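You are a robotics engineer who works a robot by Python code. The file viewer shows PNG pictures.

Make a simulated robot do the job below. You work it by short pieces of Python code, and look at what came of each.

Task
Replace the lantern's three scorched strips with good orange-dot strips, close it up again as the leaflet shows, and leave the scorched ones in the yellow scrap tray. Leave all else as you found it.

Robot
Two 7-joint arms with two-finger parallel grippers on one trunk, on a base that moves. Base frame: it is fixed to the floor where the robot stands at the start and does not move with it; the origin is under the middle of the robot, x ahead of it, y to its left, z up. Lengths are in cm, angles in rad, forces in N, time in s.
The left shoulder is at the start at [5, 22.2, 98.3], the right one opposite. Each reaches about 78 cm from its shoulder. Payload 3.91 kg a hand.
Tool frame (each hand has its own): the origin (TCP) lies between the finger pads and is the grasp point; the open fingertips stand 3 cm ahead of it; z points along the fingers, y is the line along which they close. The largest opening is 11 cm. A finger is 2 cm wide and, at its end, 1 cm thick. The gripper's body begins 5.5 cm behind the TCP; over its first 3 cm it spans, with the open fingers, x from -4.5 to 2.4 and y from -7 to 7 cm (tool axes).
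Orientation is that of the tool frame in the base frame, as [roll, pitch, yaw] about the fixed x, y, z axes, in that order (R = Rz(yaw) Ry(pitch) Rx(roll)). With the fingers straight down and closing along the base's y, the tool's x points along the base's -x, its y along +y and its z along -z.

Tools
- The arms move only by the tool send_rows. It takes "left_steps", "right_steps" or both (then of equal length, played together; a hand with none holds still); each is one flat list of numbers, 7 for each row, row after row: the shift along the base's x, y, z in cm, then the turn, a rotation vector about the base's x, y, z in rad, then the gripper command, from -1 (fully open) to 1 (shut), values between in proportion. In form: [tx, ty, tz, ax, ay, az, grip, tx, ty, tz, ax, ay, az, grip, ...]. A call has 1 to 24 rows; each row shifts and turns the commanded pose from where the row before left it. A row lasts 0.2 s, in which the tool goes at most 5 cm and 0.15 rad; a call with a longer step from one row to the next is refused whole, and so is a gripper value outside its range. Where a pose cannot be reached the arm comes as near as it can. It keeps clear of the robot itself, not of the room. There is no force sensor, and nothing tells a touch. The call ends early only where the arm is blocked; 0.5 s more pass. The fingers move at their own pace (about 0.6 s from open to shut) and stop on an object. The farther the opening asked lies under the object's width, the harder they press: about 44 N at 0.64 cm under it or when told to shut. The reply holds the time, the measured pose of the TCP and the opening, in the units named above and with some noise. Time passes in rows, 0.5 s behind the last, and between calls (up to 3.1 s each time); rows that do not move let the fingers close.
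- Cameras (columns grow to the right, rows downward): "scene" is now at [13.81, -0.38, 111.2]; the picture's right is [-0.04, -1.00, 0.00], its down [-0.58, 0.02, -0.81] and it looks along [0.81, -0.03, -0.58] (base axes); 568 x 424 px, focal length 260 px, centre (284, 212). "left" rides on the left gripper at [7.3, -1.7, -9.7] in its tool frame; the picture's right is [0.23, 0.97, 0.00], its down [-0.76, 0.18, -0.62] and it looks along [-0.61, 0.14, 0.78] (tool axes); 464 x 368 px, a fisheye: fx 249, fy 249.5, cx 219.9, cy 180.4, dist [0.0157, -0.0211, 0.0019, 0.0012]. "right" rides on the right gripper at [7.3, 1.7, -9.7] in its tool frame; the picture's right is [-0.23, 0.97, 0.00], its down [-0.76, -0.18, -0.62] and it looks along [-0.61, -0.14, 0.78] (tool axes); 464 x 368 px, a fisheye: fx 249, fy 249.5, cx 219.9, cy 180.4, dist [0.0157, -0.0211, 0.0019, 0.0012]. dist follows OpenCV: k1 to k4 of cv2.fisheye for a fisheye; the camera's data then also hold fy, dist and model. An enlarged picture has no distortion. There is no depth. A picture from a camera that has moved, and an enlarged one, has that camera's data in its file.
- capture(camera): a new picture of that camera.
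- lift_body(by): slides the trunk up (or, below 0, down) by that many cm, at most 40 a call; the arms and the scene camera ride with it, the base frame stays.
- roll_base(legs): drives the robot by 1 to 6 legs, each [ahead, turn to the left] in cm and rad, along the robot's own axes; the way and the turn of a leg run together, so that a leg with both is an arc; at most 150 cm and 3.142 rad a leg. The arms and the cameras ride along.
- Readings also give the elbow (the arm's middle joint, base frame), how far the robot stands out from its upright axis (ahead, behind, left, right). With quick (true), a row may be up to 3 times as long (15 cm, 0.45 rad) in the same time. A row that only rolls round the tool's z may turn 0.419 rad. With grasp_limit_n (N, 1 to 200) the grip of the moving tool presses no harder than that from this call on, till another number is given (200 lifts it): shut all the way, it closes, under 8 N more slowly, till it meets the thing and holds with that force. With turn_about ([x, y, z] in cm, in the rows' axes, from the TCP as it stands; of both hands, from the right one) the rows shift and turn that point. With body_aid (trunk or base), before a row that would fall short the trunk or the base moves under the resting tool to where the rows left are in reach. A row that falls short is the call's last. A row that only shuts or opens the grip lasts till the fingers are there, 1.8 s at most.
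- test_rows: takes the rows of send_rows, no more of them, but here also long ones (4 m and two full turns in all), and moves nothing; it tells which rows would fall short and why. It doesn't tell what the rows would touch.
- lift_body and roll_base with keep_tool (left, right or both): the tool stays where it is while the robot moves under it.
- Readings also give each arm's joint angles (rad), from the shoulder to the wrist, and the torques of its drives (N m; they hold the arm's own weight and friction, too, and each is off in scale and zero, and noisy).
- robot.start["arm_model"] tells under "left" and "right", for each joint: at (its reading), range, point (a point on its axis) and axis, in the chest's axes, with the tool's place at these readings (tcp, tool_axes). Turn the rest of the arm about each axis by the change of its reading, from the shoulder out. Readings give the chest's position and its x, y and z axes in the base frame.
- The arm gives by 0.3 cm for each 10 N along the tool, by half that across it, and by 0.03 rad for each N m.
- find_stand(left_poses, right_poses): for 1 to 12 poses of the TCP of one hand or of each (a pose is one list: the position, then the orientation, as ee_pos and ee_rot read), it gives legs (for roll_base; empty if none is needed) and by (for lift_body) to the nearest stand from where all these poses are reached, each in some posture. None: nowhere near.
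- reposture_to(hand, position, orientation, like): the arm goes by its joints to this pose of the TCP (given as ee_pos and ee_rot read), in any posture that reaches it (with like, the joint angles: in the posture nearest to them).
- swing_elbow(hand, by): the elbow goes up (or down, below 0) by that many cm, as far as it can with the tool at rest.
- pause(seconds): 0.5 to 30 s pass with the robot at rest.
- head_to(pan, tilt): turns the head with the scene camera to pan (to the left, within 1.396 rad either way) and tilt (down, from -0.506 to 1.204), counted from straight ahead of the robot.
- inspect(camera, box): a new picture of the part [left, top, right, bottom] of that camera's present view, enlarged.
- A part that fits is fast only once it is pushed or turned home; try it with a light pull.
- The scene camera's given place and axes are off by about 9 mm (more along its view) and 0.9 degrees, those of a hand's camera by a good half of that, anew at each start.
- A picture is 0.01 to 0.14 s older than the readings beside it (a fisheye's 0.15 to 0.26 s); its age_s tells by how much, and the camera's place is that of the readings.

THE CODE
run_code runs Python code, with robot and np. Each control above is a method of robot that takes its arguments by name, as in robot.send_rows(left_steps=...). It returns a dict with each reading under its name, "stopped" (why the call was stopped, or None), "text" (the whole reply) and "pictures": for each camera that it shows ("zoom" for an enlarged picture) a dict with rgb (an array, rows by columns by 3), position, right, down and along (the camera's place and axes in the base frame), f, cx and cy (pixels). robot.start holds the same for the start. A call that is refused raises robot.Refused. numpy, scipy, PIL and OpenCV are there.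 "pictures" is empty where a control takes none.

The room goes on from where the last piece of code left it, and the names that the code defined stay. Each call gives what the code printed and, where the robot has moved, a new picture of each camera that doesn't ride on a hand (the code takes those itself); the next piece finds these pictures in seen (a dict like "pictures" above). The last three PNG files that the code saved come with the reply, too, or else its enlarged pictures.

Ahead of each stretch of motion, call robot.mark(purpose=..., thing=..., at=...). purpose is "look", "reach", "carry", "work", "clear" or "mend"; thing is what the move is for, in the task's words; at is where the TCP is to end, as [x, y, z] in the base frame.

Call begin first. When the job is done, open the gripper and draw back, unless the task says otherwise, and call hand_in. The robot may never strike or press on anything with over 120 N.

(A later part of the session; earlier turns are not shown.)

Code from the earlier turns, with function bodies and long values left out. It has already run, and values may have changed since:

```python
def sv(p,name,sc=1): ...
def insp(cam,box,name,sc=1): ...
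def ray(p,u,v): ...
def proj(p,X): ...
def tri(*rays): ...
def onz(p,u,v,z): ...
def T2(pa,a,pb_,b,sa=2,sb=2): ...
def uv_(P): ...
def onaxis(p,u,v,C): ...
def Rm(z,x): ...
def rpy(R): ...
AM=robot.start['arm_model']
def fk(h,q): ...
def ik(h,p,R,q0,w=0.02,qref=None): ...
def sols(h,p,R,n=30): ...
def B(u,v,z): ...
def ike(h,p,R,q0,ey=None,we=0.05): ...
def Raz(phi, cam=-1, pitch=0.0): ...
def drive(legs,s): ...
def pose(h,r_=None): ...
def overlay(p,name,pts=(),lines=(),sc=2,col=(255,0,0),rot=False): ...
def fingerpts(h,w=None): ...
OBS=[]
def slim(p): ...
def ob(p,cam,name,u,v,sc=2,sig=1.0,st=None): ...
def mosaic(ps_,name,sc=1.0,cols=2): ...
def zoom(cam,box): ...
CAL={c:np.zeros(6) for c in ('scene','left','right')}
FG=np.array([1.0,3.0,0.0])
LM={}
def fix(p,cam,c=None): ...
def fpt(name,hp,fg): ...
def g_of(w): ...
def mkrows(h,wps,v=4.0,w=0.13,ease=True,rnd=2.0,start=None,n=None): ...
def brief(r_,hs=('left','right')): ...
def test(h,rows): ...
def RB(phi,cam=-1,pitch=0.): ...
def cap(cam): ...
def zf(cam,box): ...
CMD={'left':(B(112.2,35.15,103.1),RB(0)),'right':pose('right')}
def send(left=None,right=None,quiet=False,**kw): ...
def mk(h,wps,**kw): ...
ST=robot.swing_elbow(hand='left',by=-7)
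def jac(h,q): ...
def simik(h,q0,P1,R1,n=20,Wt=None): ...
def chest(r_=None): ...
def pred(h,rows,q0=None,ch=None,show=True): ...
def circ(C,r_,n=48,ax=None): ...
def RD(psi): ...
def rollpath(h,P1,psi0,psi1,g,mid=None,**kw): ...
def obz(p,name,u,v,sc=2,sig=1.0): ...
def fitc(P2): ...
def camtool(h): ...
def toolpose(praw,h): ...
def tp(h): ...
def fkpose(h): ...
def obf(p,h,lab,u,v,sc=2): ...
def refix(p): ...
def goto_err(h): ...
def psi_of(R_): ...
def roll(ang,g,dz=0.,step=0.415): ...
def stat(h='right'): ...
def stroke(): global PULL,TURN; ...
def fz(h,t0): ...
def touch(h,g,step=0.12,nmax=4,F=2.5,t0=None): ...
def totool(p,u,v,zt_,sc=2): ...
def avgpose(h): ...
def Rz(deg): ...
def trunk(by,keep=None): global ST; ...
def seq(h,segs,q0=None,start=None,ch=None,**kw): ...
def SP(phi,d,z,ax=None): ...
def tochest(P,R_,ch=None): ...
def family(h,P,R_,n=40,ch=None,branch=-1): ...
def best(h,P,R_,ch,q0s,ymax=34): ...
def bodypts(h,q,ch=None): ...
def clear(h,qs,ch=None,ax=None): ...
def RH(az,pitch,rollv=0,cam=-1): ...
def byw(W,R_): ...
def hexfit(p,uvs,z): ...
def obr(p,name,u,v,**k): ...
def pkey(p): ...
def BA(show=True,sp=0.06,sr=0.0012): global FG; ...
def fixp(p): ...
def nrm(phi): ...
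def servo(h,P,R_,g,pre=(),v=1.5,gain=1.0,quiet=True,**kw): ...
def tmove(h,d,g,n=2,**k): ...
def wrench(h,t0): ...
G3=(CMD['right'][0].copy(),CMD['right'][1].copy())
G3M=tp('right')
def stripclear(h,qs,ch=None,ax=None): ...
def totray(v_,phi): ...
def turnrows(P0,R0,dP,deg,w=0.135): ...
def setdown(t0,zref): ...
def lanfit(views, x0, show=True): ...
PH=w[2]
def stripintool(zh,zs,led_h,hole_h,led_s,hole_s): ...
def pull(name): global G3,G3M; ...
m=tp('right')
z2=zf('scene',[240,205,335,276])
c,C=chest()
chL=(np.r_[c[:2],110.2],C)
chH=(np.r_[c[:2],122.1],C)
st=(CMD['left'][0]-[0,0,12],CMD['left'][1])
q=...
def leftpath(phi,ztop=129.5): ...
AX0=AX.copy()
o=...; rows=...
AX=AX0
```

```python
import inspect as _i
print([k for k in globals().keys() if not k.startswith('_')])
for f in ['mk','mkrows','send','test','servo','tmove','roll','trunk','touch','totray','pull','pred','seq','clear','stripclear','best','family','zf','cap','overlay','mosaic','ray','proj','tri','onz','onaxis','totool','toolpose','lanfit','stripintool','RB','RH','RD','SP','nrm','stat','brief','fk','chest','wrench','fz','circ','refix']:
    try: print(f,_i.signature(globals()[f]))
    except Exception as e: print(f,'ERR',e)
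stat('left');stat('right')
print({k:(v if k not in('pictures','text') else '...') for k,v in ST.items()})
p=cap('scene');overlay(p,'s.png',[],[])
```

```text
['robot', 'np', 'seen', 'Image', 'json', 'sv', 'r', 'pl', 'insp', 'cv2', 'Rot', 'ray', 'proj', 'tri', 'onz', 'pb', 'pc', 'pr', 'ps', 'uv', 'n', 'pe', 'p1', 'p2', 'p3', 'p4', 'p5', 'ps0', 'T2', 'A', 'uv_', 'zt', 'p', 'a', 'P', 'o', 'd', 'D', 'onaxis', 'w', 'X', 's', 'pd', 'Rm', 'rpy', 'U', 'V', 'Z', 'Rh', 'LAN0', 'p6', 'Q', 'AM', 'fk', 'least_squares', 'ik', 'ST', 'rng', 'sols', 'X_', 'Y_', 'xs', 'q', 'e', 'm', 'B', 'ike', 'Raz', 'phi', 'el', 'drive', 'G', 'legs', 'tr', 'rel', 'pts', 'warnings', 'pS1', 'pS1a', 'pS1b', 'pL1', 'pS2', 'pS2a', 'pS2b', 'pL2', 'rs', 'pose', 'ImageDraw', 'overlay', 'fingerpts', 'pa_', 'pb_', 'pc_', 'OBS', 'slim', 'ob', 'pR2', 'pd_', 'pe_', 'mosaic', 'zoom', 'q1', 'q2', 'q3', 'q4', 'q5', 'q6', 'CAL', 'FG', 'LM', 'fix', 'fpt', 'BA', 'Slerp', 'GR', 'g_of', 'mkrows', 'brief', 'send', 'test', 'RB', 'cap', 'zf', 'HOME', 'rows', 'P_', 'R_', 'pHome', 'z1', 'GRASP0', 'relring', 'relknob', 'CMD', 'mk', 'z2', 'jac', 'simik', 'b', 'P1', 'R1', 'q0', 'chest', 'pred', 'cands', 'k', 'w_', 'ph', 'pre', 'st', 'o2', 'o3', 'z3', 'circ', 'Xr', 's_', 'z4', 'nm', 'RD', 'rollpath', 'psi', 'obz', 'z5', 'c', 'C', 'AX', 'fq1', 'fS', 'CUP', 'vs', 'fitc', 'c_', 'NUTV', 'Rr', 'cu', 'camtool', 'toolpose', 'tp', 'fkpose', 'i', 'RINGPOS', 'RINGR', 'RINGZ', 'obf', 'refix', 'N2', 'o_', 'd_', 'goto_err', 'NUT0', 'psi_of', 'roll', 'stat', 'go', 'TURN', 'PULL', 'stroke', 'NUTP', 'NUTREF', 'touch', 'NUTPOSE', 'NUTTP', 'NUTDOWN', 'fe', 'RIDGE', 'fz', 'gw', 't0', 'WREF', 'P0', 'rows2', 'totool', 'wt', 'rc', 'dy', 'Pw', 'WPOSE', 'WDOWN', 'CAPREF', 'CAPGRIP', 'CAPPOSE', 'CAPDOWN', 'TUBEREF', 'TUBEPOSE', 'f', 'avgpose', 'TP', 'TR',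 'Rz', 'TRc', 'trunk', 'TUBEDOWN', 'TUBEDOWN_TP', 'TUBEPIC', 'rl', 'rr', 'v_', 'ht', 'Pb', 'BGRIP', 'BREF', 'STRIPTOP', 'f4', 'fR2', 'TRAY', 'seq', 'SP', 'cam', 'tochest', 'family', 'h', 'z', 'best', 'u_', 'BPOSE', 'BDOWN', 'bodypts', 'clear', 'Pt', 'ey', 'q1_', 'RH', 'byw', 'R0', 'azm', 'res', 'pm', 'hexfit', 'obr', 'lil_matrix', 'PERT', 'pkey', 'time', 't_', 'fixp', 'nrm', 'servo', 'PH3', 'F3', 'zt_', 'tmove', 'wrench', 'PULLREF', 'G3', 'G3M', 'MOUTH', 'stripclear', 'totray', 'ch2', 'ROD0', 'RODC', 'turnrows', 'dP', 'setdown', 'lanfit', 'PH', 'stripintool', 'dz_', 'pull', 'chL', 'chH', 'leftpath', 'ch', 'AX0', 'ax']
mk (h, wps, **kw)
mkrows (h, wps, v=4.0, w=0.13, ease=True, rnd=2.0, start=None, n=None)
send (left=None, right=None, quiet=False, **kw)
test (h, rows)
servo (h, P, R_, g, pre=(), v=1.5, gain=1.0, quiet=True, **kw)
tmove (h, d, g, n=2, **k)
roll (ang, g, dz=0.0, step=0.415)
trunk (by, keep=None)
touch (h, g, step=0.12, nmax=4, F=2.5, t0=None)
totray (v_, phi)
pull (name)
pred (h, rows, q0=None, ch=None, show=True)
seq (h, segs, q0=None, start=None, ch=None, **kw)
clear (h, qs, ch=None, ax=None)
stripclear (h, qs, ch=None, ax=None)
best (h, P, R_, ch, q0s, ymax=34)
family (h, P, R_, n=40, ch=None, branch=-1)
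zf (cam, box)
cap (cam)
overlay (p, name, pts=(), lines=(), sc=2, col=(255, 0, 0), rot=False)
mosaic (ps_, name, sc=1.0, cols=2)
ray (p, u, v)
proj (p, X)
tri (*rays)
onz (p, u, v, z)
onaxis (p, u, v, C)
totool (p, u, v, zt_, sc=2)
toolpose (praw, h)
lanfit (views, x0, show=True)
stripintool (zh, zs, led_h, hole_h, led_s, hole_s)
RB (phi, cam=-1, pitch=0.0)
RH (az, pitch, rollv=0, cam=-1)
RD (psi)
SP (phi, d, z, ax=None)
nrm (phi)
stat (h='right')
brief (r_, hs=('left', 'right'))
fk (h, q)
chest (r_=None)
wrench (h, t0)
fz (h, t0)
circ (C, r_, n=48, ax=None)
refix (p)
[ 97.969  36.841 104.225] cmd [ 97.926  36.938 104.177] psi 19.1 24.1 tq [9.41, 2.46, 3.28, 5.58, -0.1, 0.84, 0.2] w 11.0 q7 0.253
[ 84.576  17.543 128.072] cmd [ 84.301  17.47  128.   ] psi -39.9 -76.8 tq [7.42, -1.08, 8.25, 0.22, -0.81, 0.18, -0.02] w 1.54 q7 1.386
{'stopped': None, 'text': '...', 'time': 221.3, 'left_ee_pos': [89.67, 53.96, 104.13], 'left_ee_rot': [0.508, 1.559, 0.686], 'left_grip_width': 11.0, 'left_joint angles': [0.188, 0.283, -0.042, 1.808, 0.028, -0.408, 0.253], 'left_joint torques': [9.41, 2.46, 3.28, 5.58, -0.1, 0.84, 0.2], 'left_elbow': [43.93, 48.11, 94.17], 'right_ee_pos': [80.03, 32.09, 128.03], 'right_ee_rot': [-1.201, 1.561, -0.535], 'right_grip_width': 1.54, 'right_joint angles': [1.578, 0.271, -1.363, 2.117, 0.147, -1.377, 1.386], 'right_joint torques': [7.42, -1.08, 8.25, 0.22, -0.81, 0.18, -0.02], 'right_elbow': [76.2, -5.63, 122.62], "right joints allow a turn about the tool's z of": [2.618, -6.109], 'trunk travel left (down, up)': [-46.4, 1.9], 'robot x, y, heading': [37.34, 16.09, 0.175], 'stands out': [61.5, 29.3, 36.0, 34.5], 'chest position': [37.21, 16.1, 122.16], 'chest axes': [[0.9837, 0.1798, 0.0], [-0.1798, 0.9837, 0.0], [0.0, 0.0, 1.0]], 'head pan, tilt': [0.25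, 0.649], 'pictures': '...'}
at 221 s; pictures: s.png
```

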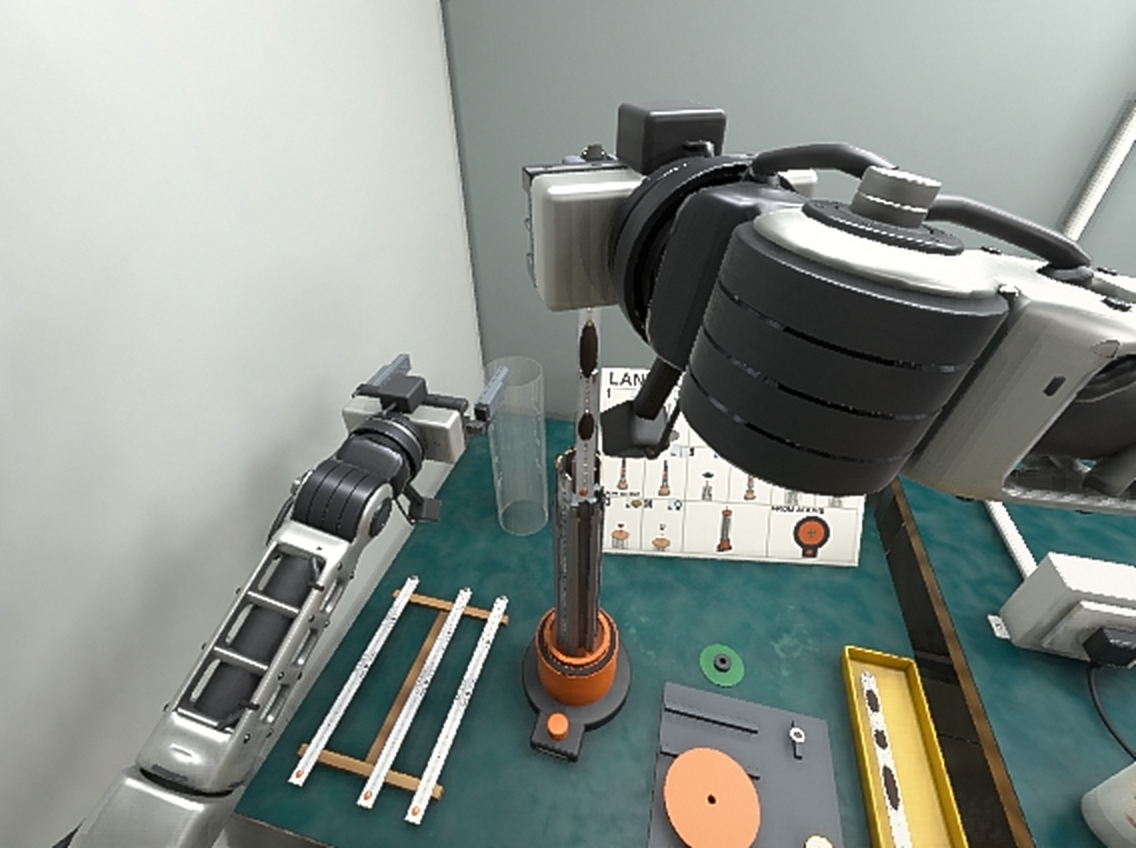

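```python
a=zf('scene',[295,178,440,290]);overlay(a,'a.png',[],[],sc=2)
b=zf('scene',[135,280,265,420]);overlay(b,'b.png',[],[],sc=1)
```

```text
at 221 s; pictures: a.png, b.png
```

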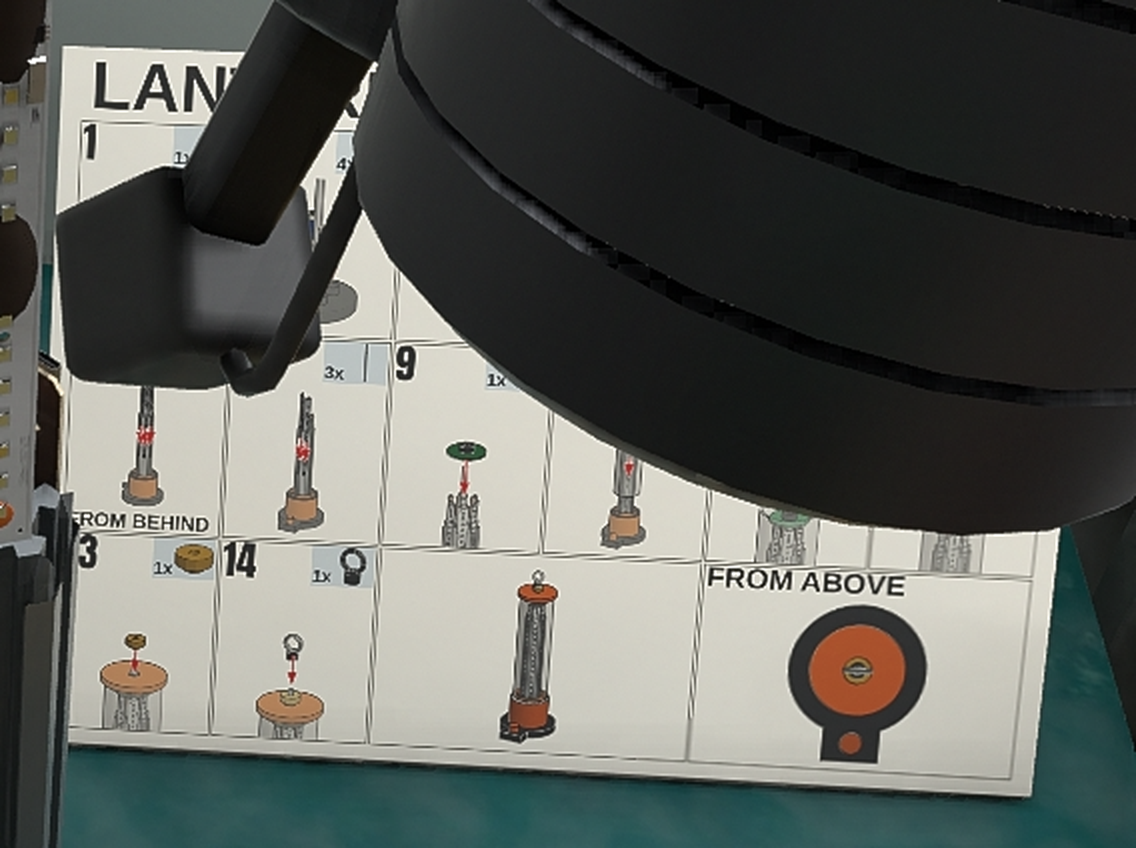

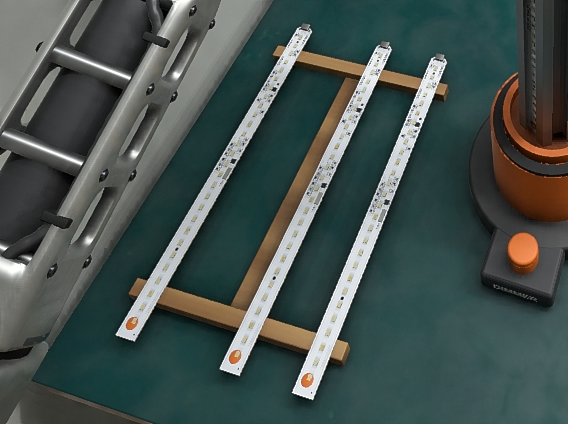

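```python
for k in LM: print(k,np.round(uv_(LM[k]),2))
print(np.array(AM['left']['range']).T, np.array(AM['right']['range']).T)
```

```text
bFL [64.6  53.1  66.11]
dot1 [69.2  47.41 67.58]
dot2 [69.65 39.12 67.07]
dot3 [69.57 33.26 67.17]
knob [106.64  34.94  70.22]
lfBL [108.97  21.39  66.66]
lfBR [116.35 -19.98  66.51]
lfTL [123.91  24.    92.56]
lfTR [131.42 -17.54  92.45]
plBL [90.19  7.94 66.9 ]
plBR [ 90.18 -11.87  66.69]
plFL [67.35  8.15 66.71]
plFR [ 67.29 -11.74  66.68]
ring [115.16  35.05 111.31]
screw [102.88 -31.55  75.05]
tip1 [96.5  47.13 67.91]
tip2 [96.46 38.43 67.89]
tip3 [96.4  32.62 67.95]
nut1 [ 84.2   19.14 108.66]
nut2 [ 84.59  19.04 108.61]
rod2 [ 84.56  19.03 109.54]
rod3 [ 84.68  19.11 109.55]
wash3 [ 84.59  19.12 107.08]
hub4 [ 84.57  19.09 105.58]
rod4 [ 84.59  19.12 109.5 ]
s2hole [ 82.57  19.61 102.08]
s2led [ 82.55  19.62 102.6 ]
s3hole [ 83.19  17.73 102.07]
s3led [ 83.16  17.69 102.58]
[[-1.152 -0.401 -2.566  0.035 -2.862 -2.007 -3.002]
 [ 2.967  2.566  2.566  2.513  2.862  2.007  3.002]] [[-1.152 -0.401 -2.566  0.035 -2.862 -2.007 -3.002]
 [ 2.967  2.566  2.566  2.513  2.862  2.007  3.002]]
at 221 s; pictures: none, as the robot has not moved
```

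```python
c0,C0=chest()
def chz(z): return (np.r_[c0[:2],z],C0)
chA=chest(); ch1=chz(111.2); DZ=11
# right: to above the tray, trunk high
P0=CMD['right'][0]
rr=mk('right',[(P0+nrm(27.6)*3.5+[0,0,0.5],None,1),(B(84,2,124),RH(25,8),1),(B(90,-13,112),RH(10,42),1),(B(95.3,-18.6,96),RH(0,78),1),(B(95.8,-18.6,87),RD(180),1)],v=4.2,w=0.14)
o=pred('right',rr); print(clear('right',o['qs']),stripclear('right',o['qs'])); qR=o['q']
o=pred('right',[[0,0,-1.6,0,0,0,1]]*4,q0=qR,ch=ch1); qR=o['q']
print(test('right',rr))
# left
for v_ in (32.62,38.43,47.13):
    print('--- v',v_)
    rl=mk('left',[(B(95.25,v_,87),RD(180),g_of(3.0))],v=4,w=0.13)
    o=pred('left',rl); print(clear('left',o['qs'])); 
    o=pred('left',[[0,0,-1.5,0,0,0,1]]*4,q0=o['q'],ch=ch1); print(clear('left',o['qs'],ch1)); qL=o['q']
    if v_<33: print(test('left',rl))
    st=(B(95.25,v_,70),RD(180))
    for phi in (-35,-45):
        rl=mkrows('left',[(B(95.25,v_,76),None,1),(B(93,min(v_,36),95),RH(0,60),1),(B(88,31,116),RH(phi/2,20),1),(SP(phi,7,129),RB(phi),1),(SP(phi,4.7,128.5),None,1),(SP(phi,4.7,102.8),None,1)],start=st)
        o=pred('left',rl,q0=qL,ch=ch1); print(clear('left',o['qs'][:-8],ch1),stripclear('left',o['qs'][:-10],ch1),'q6min',o['qs'][:,5].min(),o['qs'][:,5].max())
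```

```text
right rows 18: q end [ 1.26  0.56 -1.54  0.93  1.44 -1.3   0.38] margin 0.08 (j4) maxdq 0.20 elbow v -38.8..-19.6 z>=114.1 end [ 69.5 -27.2 114.1] wrist v<=7.7 err 0.00
lantern 14.1 lowest 82.6 wall 33.2 strip: lantern 0.8 own arm 17.0 lowest 84.2
right rows 4: q end [ 1.15  0.45 -1.55  0.71  1.44 -1.18  0.27] margin 0.67 (j4) maxdq 0.07 elbow v -26.6..-24.1 z>=99.9 end [ 69.8 -24.1  99.9] wrist v<=-18.6 err 0.00
every row is in reach
--- v 32.62
left rows 14: q end [ 0.8   0.19 -0.31  1.    0.35 -1.74  0.15] margin 0.27 (j6) maxdq 0.16 elbow v 36.4..41.2 z>=94.6 end [ 66.8  36.4 103. ] wrist v<=37.0 err 0.00
lantern 3.3 lowest 82.5 wall 8.1
left rows 4: q end [ 0.78  0.16 -0.32  0.81  0.34 -1.55  0.11] margin 0.31 (j6) maxdq 0.06 elbow v 35.5..36.2 z>=91.6 end [66.6 35.5 91.7] wrist v<=32.8 err 0.00
lantern 3.7 lowest 65.5 wall 13.0
every row is in reach
left rows 25: q end [ 0.09  0.09  0.04  2.36  0.81 -1.   -0.41] margin 0.07 (j6) maxdq 0.24 elbow v 34.0..40.6 z>=81.9 end [49.2 34.  81.9] wrist v<=36.6 err 0.00
lantern 1.1 lowest 67.5 wall 8.7 strip: lantern 5.7 own arm 8.3 lowest 69.2 q6min -1.933665587639239 -1.0034475900100175
left rows 25: q end [ 0.19 -0.02  0.21  2.25  1.07 -1.24 -0.65] margin 0.07 (j6) maxdq 0.25 elbow v 31.2..40.7 z>=82.3 end [52.1 31.2 82.3] wrist v<=38.4 err 0.00
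lantern 1.1 lowest 67.5 wall 8.6 strip: lantern 6.0 own arm 8.2 lowest 69.2 q6min -1.9331639109221528 -1.242364115998247
--- v 38.43
left rows 14: q end [ 0.81  0.31 -0.32  0.96  0.45 -1.71  0.07] margin 0.30 (j6) maxdq 0.17 elbow v 39.9..43.2 z>=94.6 end [ 66.5  39.9 103.9] wrist v<=38.6 err 0.00
lantern 5.6 lowest 82.5 wall 6.1
left rows 4: q end [ 0.81  0.27 -0.34  0.76  0.43 -1.51  0.03] margin 0.35 (j6) maxdq 0.06 elbow v 38.6..39.6 z>=92.5 end [66.6 38.6 92.6] wrist v<=38.6 err 0.00
lantern 8.5 lowest 65.5 wall 7.2
left rows 25: q end [ 0.09  0.17  0.    2.36  0.8  -0.94 -0.34] margin 0.10 (j4) maxdq 0.25 elbow v 36.5..43.2 z>=82.2 end [49.1 36.6 82.2] wrist v<=38.6 err 0.00
lantern 3.7 lowest 67.5 wall 6.1 strip: lantern 5.7 own arm 9.4 lowest 69.2 q6min -1.8913522157626528 -0.9380095791184551
left rows 25: q end [ 0.18  0.06  0.16  2.25  1.1  -1.16 -0.6 ] margin 0.12 (j6) maxdq 0.26 elbow v 33.7..43.3 z>=82.3 end [51.6 33.7 82.3] wrist v<=38.6 err 0.00
lantern 3.9 lowest 67.5 wall 6.0 strip: lantern 6.0 own arm 9.3 lowest 69.2 q6min -1.8911194875702115 -1.164357922896639
--- v 47.13
left rows 14: q end [ 0.89  0.46 -0.37  0.79  0.57 -1.61 -0.09] margin 0.40 (j6) maxdq 0.21 elbow v 40.5..46.6 z>=94.7 end [ 66.6  43.9 106.5] wrist v<=47.3 err 0.00
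lantern 6.0 lowest 82.5 wall -1.5
left rows 4: q end [ 0.92  0.38 -0.39  0.51  0.55 -1.4  -0.16] margin 0.44 (j6) maxdq 0.09 elbow v 41.9..43.5 z>=95.4 end [67.7 41.9 95.7] wrist v<=47.3 err 0.00
lantern 16.5 lowest 65.5 wall -1.5
left rows 26: q end [ 0.09  0.29 -0.05  2.36  0.78 -0.85 -0.23] margin 0.10 (j4) maxdq 0.29 elbow v 39.5..45.7 z>=82.9 end [49.2 39.7 82.9] wrist v<=47.3 err 0.00
lantern 3.7 lowest 67.4 wall -1.5 strip: lantern 5.7 own arm 11.2 lowest 69.2 q6min -1.851875766167371 -0.8549321178223565
left rows 26: q end [ 0.16  0.18  0.11  2.25  1.12 -1.06 -0.54] margin 0.16 (j6) maxdq 0.29 elbow v 36.9..45.7 z>=82.6 end [51.1 36.9 82.6] wrist v<=47.3 err 0.00
lantern 3.9 lowest 67.5 wall -1.5 strip: lantern 5.9 own arm 11.1 lowest 69.2 q6min -1.849989671780179 -1.059854573617126
at 221 s; pictures: scene
```

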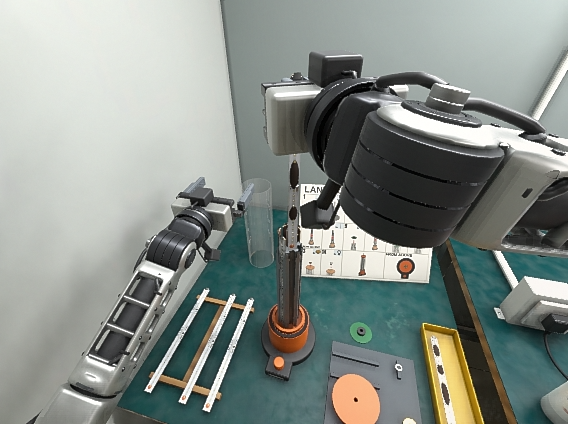

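```python
P0=CMD['right'][0]
rr=mk('right',[(P0+nrm(27.6)*3.5+[0,0,0.5],None,1),(B(84,2,124),RH(25,8),1),(B(90,-13,112),RH(10,42),1),(B(95.3,-18.4,96),RH(0,78),1),(B(95.8,-18.4,87),RD(180),1)],v=4.2,w=0.14)
rl=mk('left',[(B(97,36,97),RH(0,35),g_of(6)),(B(95.25,32.62,87),RD(180),g_of(3.0))],n=len(rr))
o=pred('left',rl); print(clear('left',o['qs']))
robot.mark(purpose='carry',thing='scorched strip to the yellow scrap tray',at=list(B(95.8,-18.4,76)))
send(left=rl,right=rr)
if not ST['stopped']:
    p=cap('scene'); overlay(p,'s.png')
    LA=zf('left',[130,60,330,260]); overlay(LA,'a.png',[LM['tip3']],rot=True)
    print(stat('left'),stat('right'))
```

```text
left rows 18: q end [ 0.8   0.19 -0.32  1.    0.36 -1.74  0.15] margin 0.27 (j6) maxdq 0.13 elbow v 36.5..41.7 z>=94.5 end [ 66.8  36.5 103. ] wrist v<=37.1 err 0.00
lantern 3.6 lowest 82.5 wall 7.6
t 225.5 stopped None
 left uvz [95.307 32.828 86.96 ] z-axis [-0.001 -0.003 -1.   ] x-axis [-1.     0.002  0.001] w 3.01 q [ 0.8   0.2  -0.32  1.    0.37 -1.74  0.16] tq [13.78  0.88  2.99  5.01 -0.08 -0.23  0.22] elbow [ 66.7  36.8 102.9]
 right uvz [ 95.869 -18.543  86.85 ] z-axis [-0.002  0.    -1.   ] x-axis [-1.    -0.008  0.002] w 1.54 q [ 1.24  0.56 -1.51  0.93  1.41 -1.31  0.38] tq [9.76 0.7  6.63 1.81 0.08 0.08 0.03] elbow [ 69.6 -26.8 113.5]
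  meas-cmd left [ 0.057  0.208 -0.04 ] [-2.591  1.003 -2.406]
  meas-cmd right [ 0.069 -0.143 -0.15 ] [0.4   2.002 7.592]
[95.275 32.77  87.043] cmd [95.25 32.62 87.  ] psi 179.9 180.0 tq [13.78, 0.88, 2.99, 5.01, -0.08, -0.23, 0.22] w 3.01 q7 0.157
[ 95.956 -18.677  87.039] cmd [ 95.8 -18.4  87. ] psi -179.5 -180.0 tq [9.76, 0.7, 6.63, 1.81, 0.08, 0.08, 0.03] w 1.54 q7 0.379
[87.868 49.298 87.043] [97.749 -1.196 87.039]
at 226 s; pictures: scene, s.png, a.png
```

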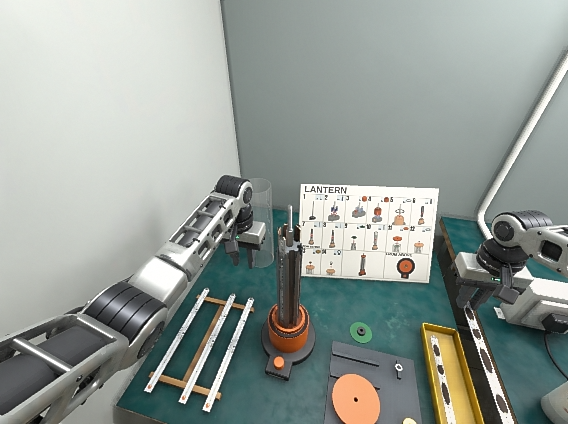

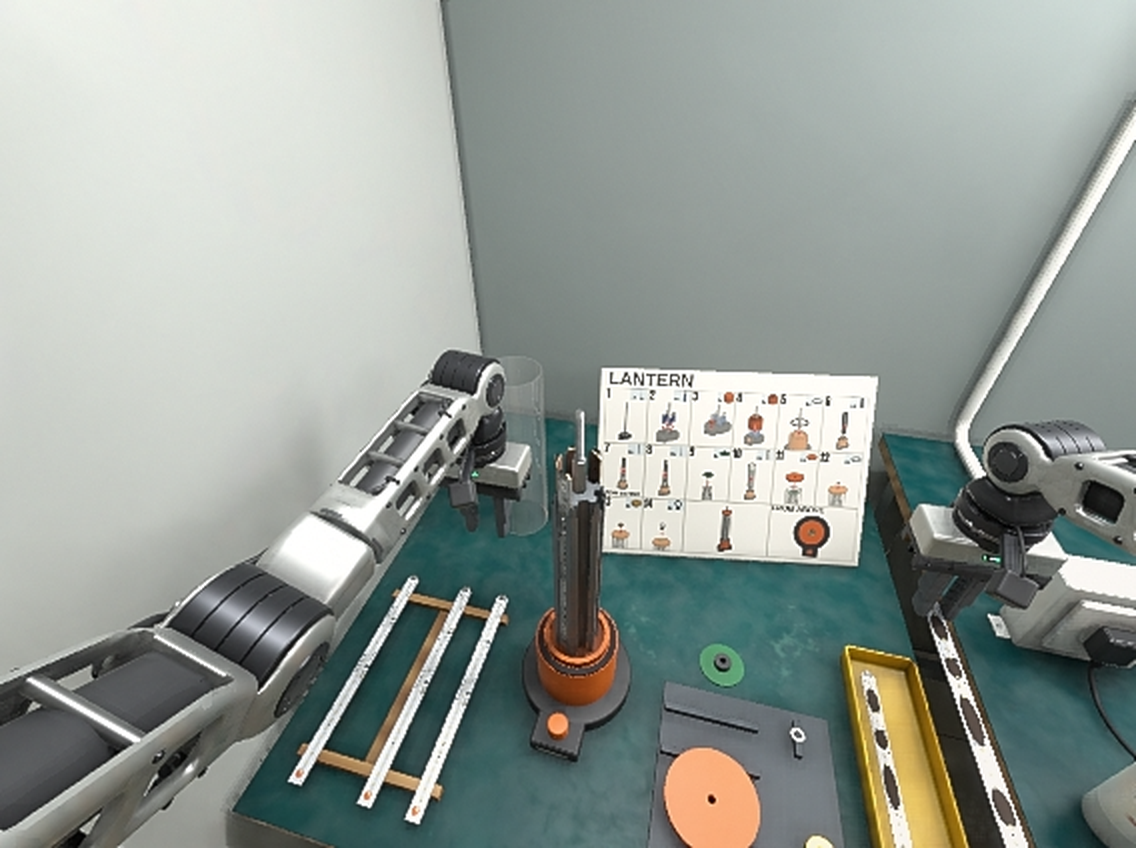

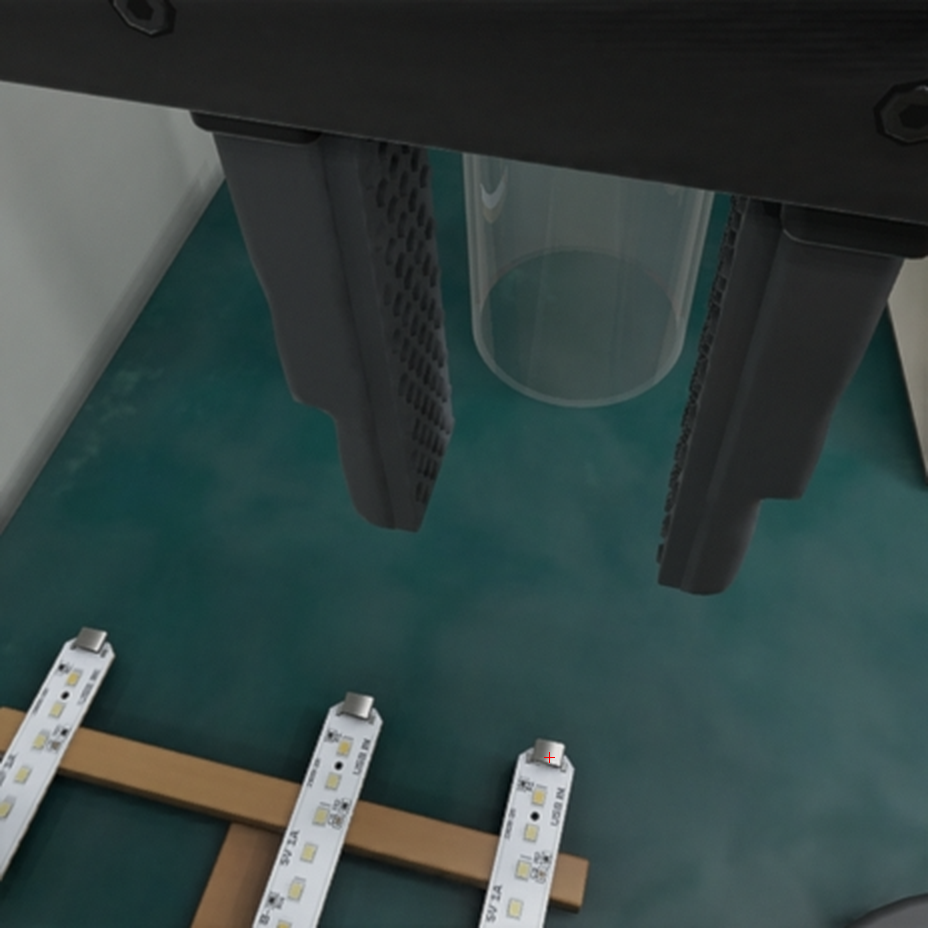

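```python
print(CAL, FG, len(OBS))
def boxat(cam,X,s):
    p=cap(cam); u,v=proj(p,X); ar=424/568 if cam=='scene' else 1
    return [int(u-s/2),int(v-s*ar/2),int(u+s/2),int(v+s*ar/2)]
H3=B(94.6,32.62,67.3);H2=B(94.6,38.43,67.3);H1=B(94.6,47.13,67.3)
LA1=zf('left',boxat('left',(H3+H2)/2,90)); overlay(LA1,'a.png',[H3,H2],rot=True)
SA1=zf('scene',boxat('scene',(H3+H1)/2,70)); overlay(SA1,'b.png',[H3,H2,H1])
LA2=zf('left',boxat('left',H1,70)); overlay(LA2,'c.png',[H1],rot=True)
```

```text
{'scene': array([-0.11 , -0.877,  1.046,  0.004,  0.004,  0.007]), 'left': array([ 0.463,  0.23 , -0.675,  0.003,  0.001,  0.002]), 'right': array([-0.495, -0.248,  0.248,  0.005, -0.003, -0.002])} [0.969 2.887 0.089] 127
at 226 s; pictures: a.png, b.png, c.png
```

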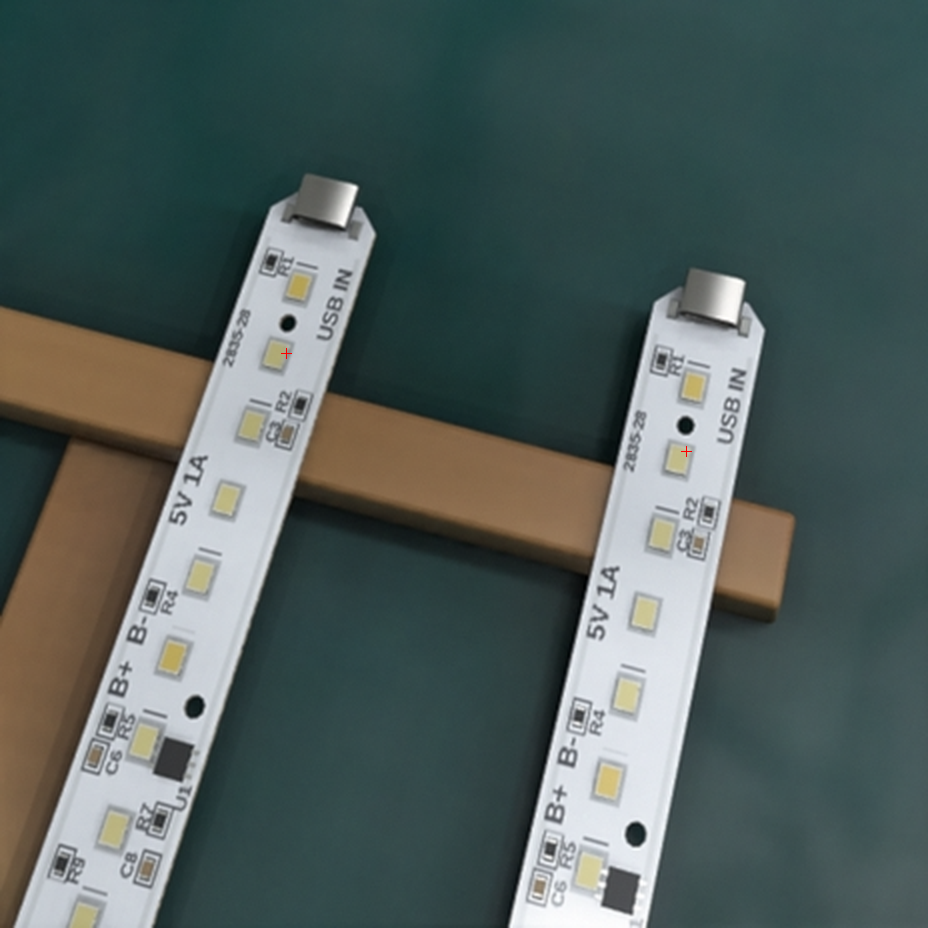

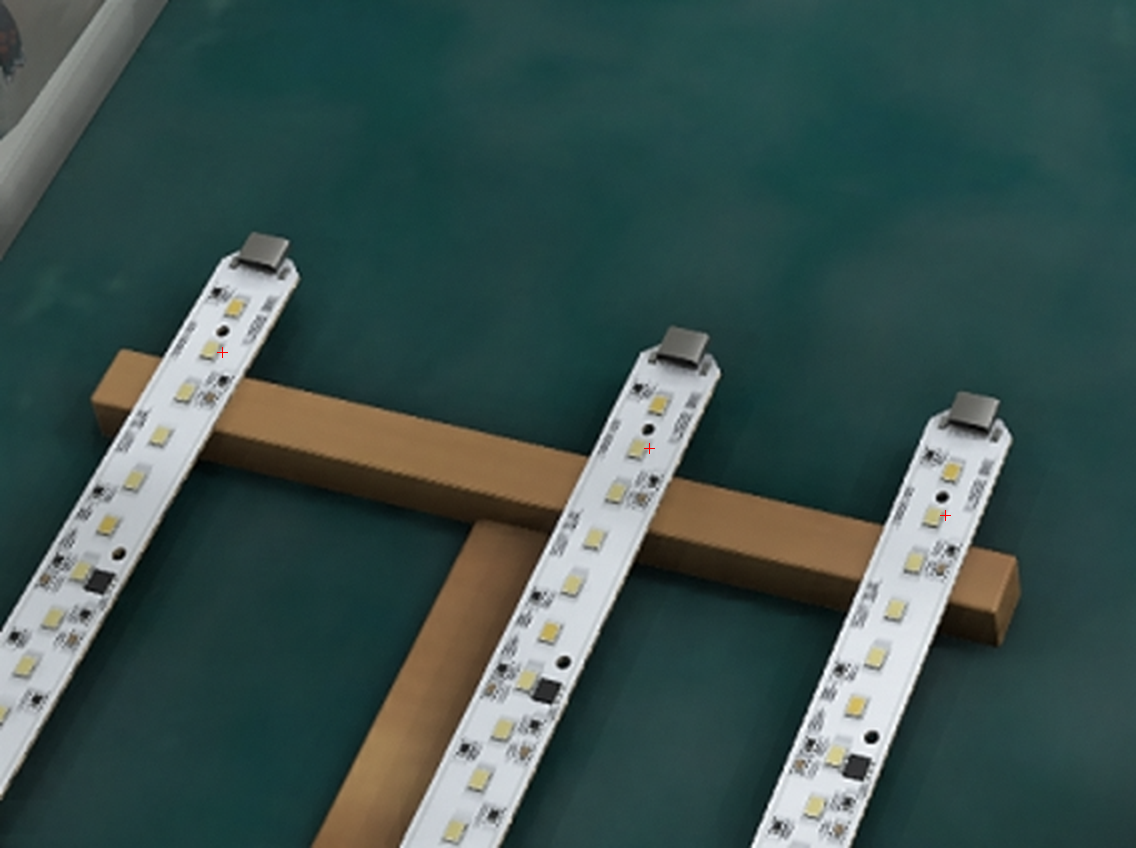

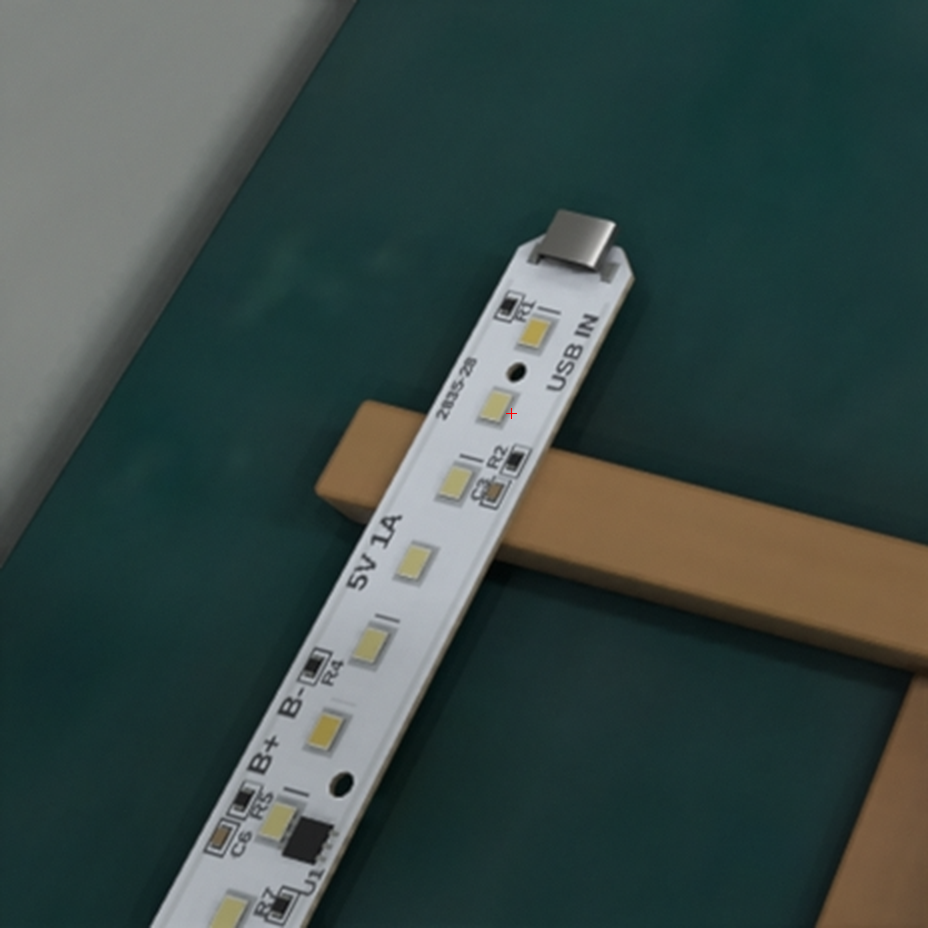

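```python
obr(LA1,'g3a',686,425.5);obr(LA1,'g3b',636,834);obr(LA1,'g2a',288,323);obr(LA1,'g2b',194.5,707)
obz(SA1,'g3a',941.5,497);obz(SA1,'g3b',871.5,737);obz(SA1,'g2a',648,429);obz(SA1,'g2b',563.5,662);obz(SA1,'g1a',223,331);obz(SA1,'g1b',119.5,553.5)
obr(LA2,'g1a',516.5,372);obr(LA2,'g1b',341.5,784)
robot.mark(purpose='carry',thing='scorched strip to the yellow scrap tray',at=list(B(95.8,-18.4,76)))
trunk(-11)
print(brief(ST)); 
p=cap('scene'); overlay(p,'s.png')
LB1=zf('left',boxat('left',B(93,32.62,67.3),150)); overlay(LB1,'a.png',[H3,H2],rot=True)
RB1=cap('right'); overlay(RB1,'c.png',rot=True)
```

```text
trunk -10.75 None
t 227.4 stopped None
 left uvz [95.241 32.799 76.04 ] z-axis [ 0.001 -0.001 -1.   ] x-axis [-1.     0.002 -0.001] w 3.01 q [ 0.8   0.2  -0.32  1.    0.37 -1.74  0.16] tq [13.86 -0.23  3.19  4.27 -0.03 -0.13  0.12] elbow [66.5 36.7 92. ]
 right uvz [ 95.89  -18.598  76.01 ] z-axis [-0.  0. -1.] x-axis [-1.    -0.008  0.   ] w 1.54 q [ 1.25  0.56 -1.54  0.94  1.44 -1.3   0.38] tq [ 9.5   0.    6.09  0.8   0.09  0.12 -0.18] elbow [ 69.3 -26.9 103. ]
at 227 s; pictures: scene, s.png, a.png, c.png
```

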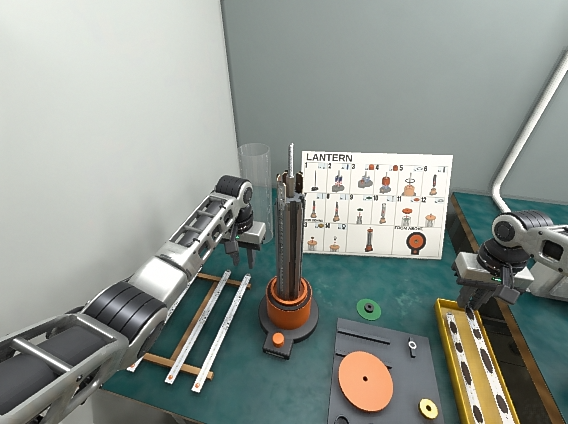

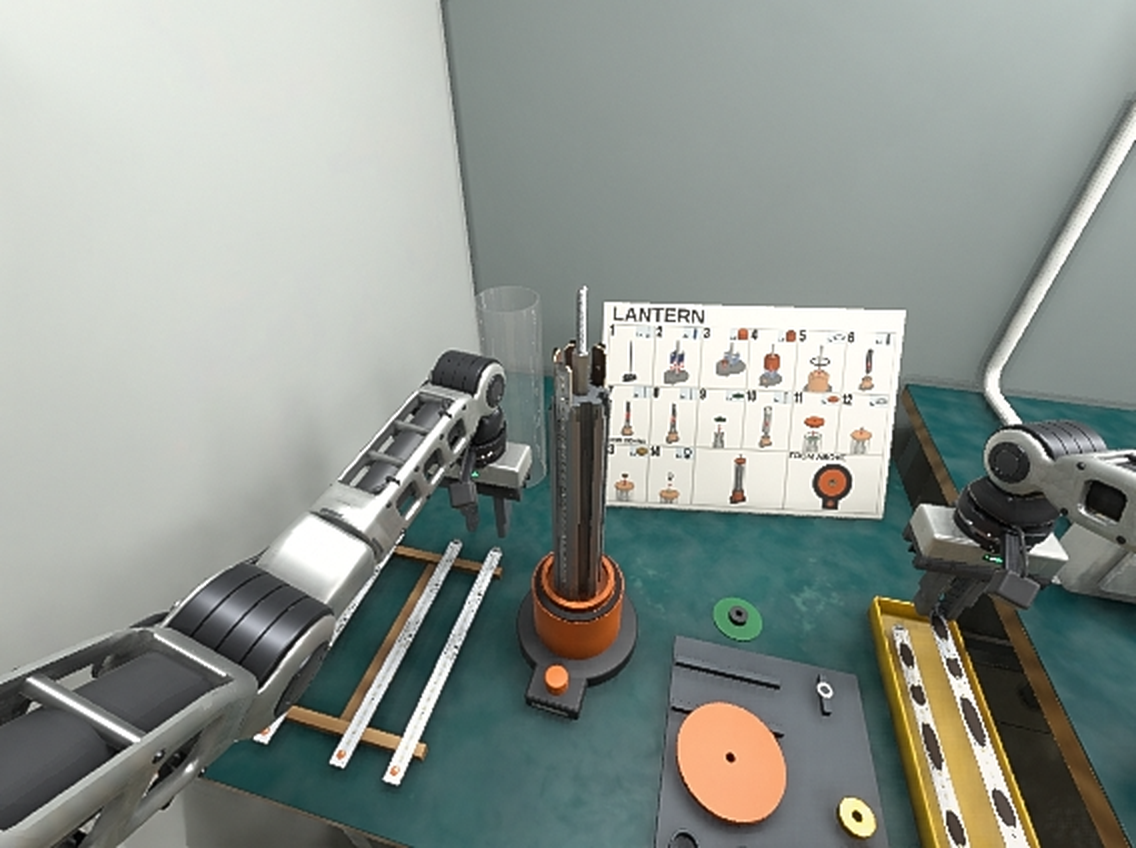

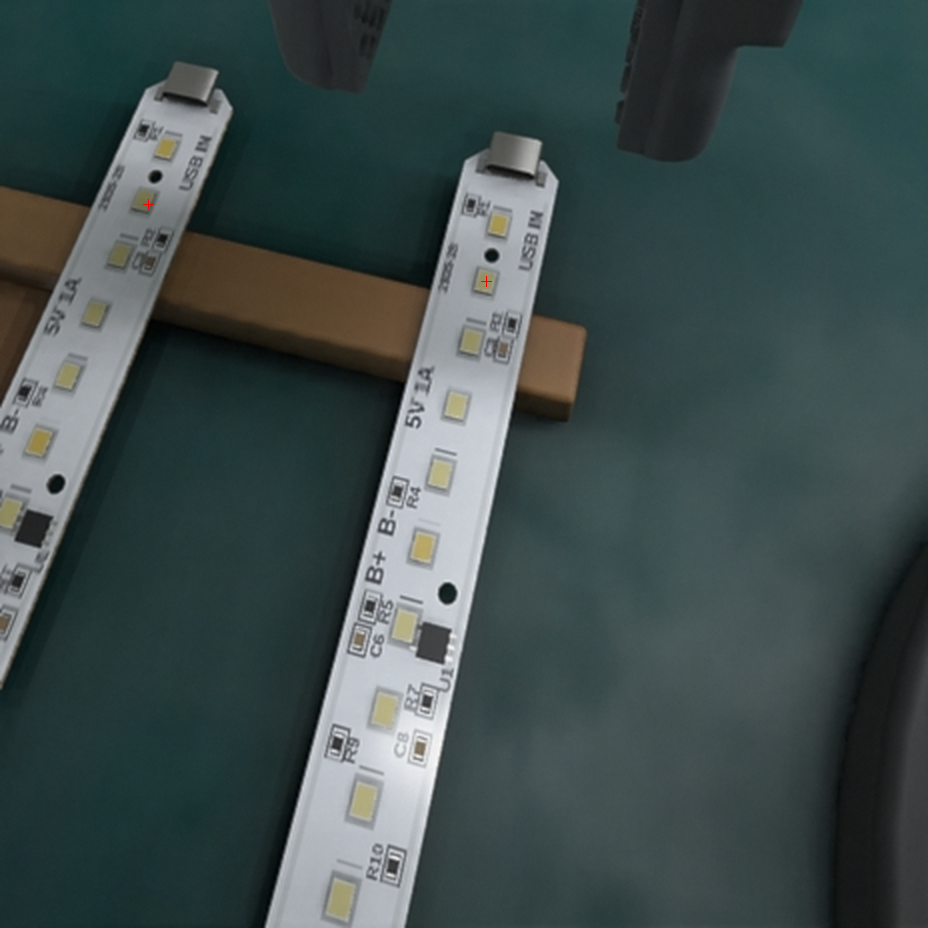

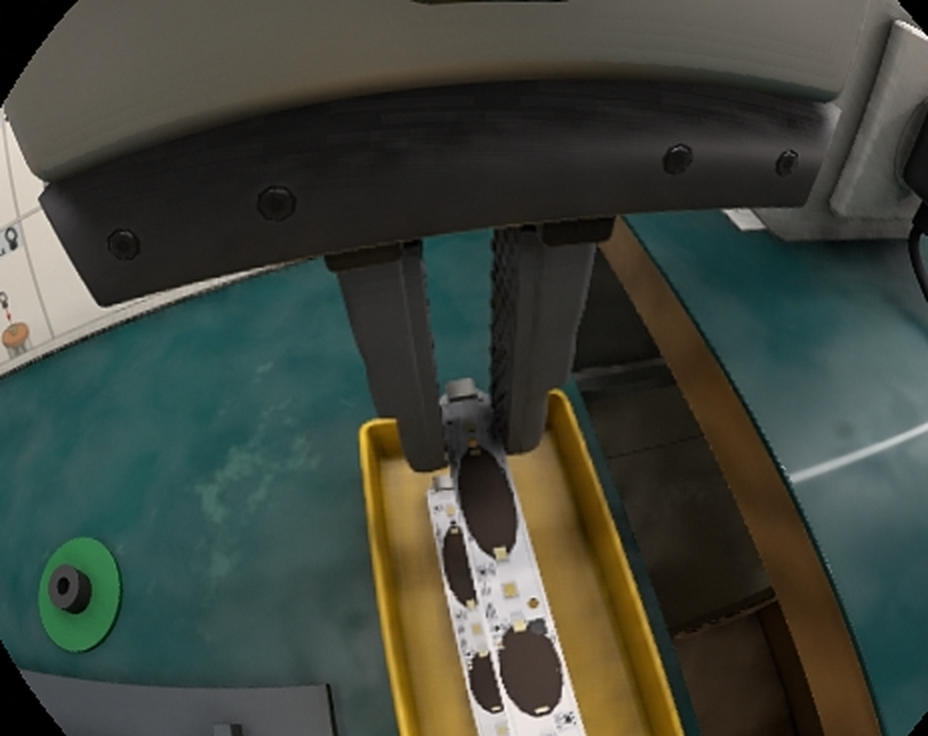

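```python
obr(LB1,'g3a',492,255.5);obr(LB1,'g3b',447.5,593.5);obr(LB1,'g2a',155.5,177);obr(LB1,'g2b',56,484.5)
SB1=zf('scene',boxat('scene',B(93.5,34.5,69.5),84)); 
def fpts(h):
    P_,R_=tp(h); w=ST[h+'_grip_width']
    return [P_+R_@np.array([sx*FG[0],sy*(w/2+FG[2]),FG[1]]) for sx in(1,-1) for sy in (1,-1)]
overlay(SB1,'b.png',fpts('left'))
SB2=zf('scene',boxat('scene',B(71,35,67.5),70)); overlay(SB2,'c.png')
LB2=zf('left',[185,125,265,205]); overlay(LB2,'a.png',fpts('left'),rot=True)
```

```text
at 227 s; pictures: b.png, c.png, a.png
```

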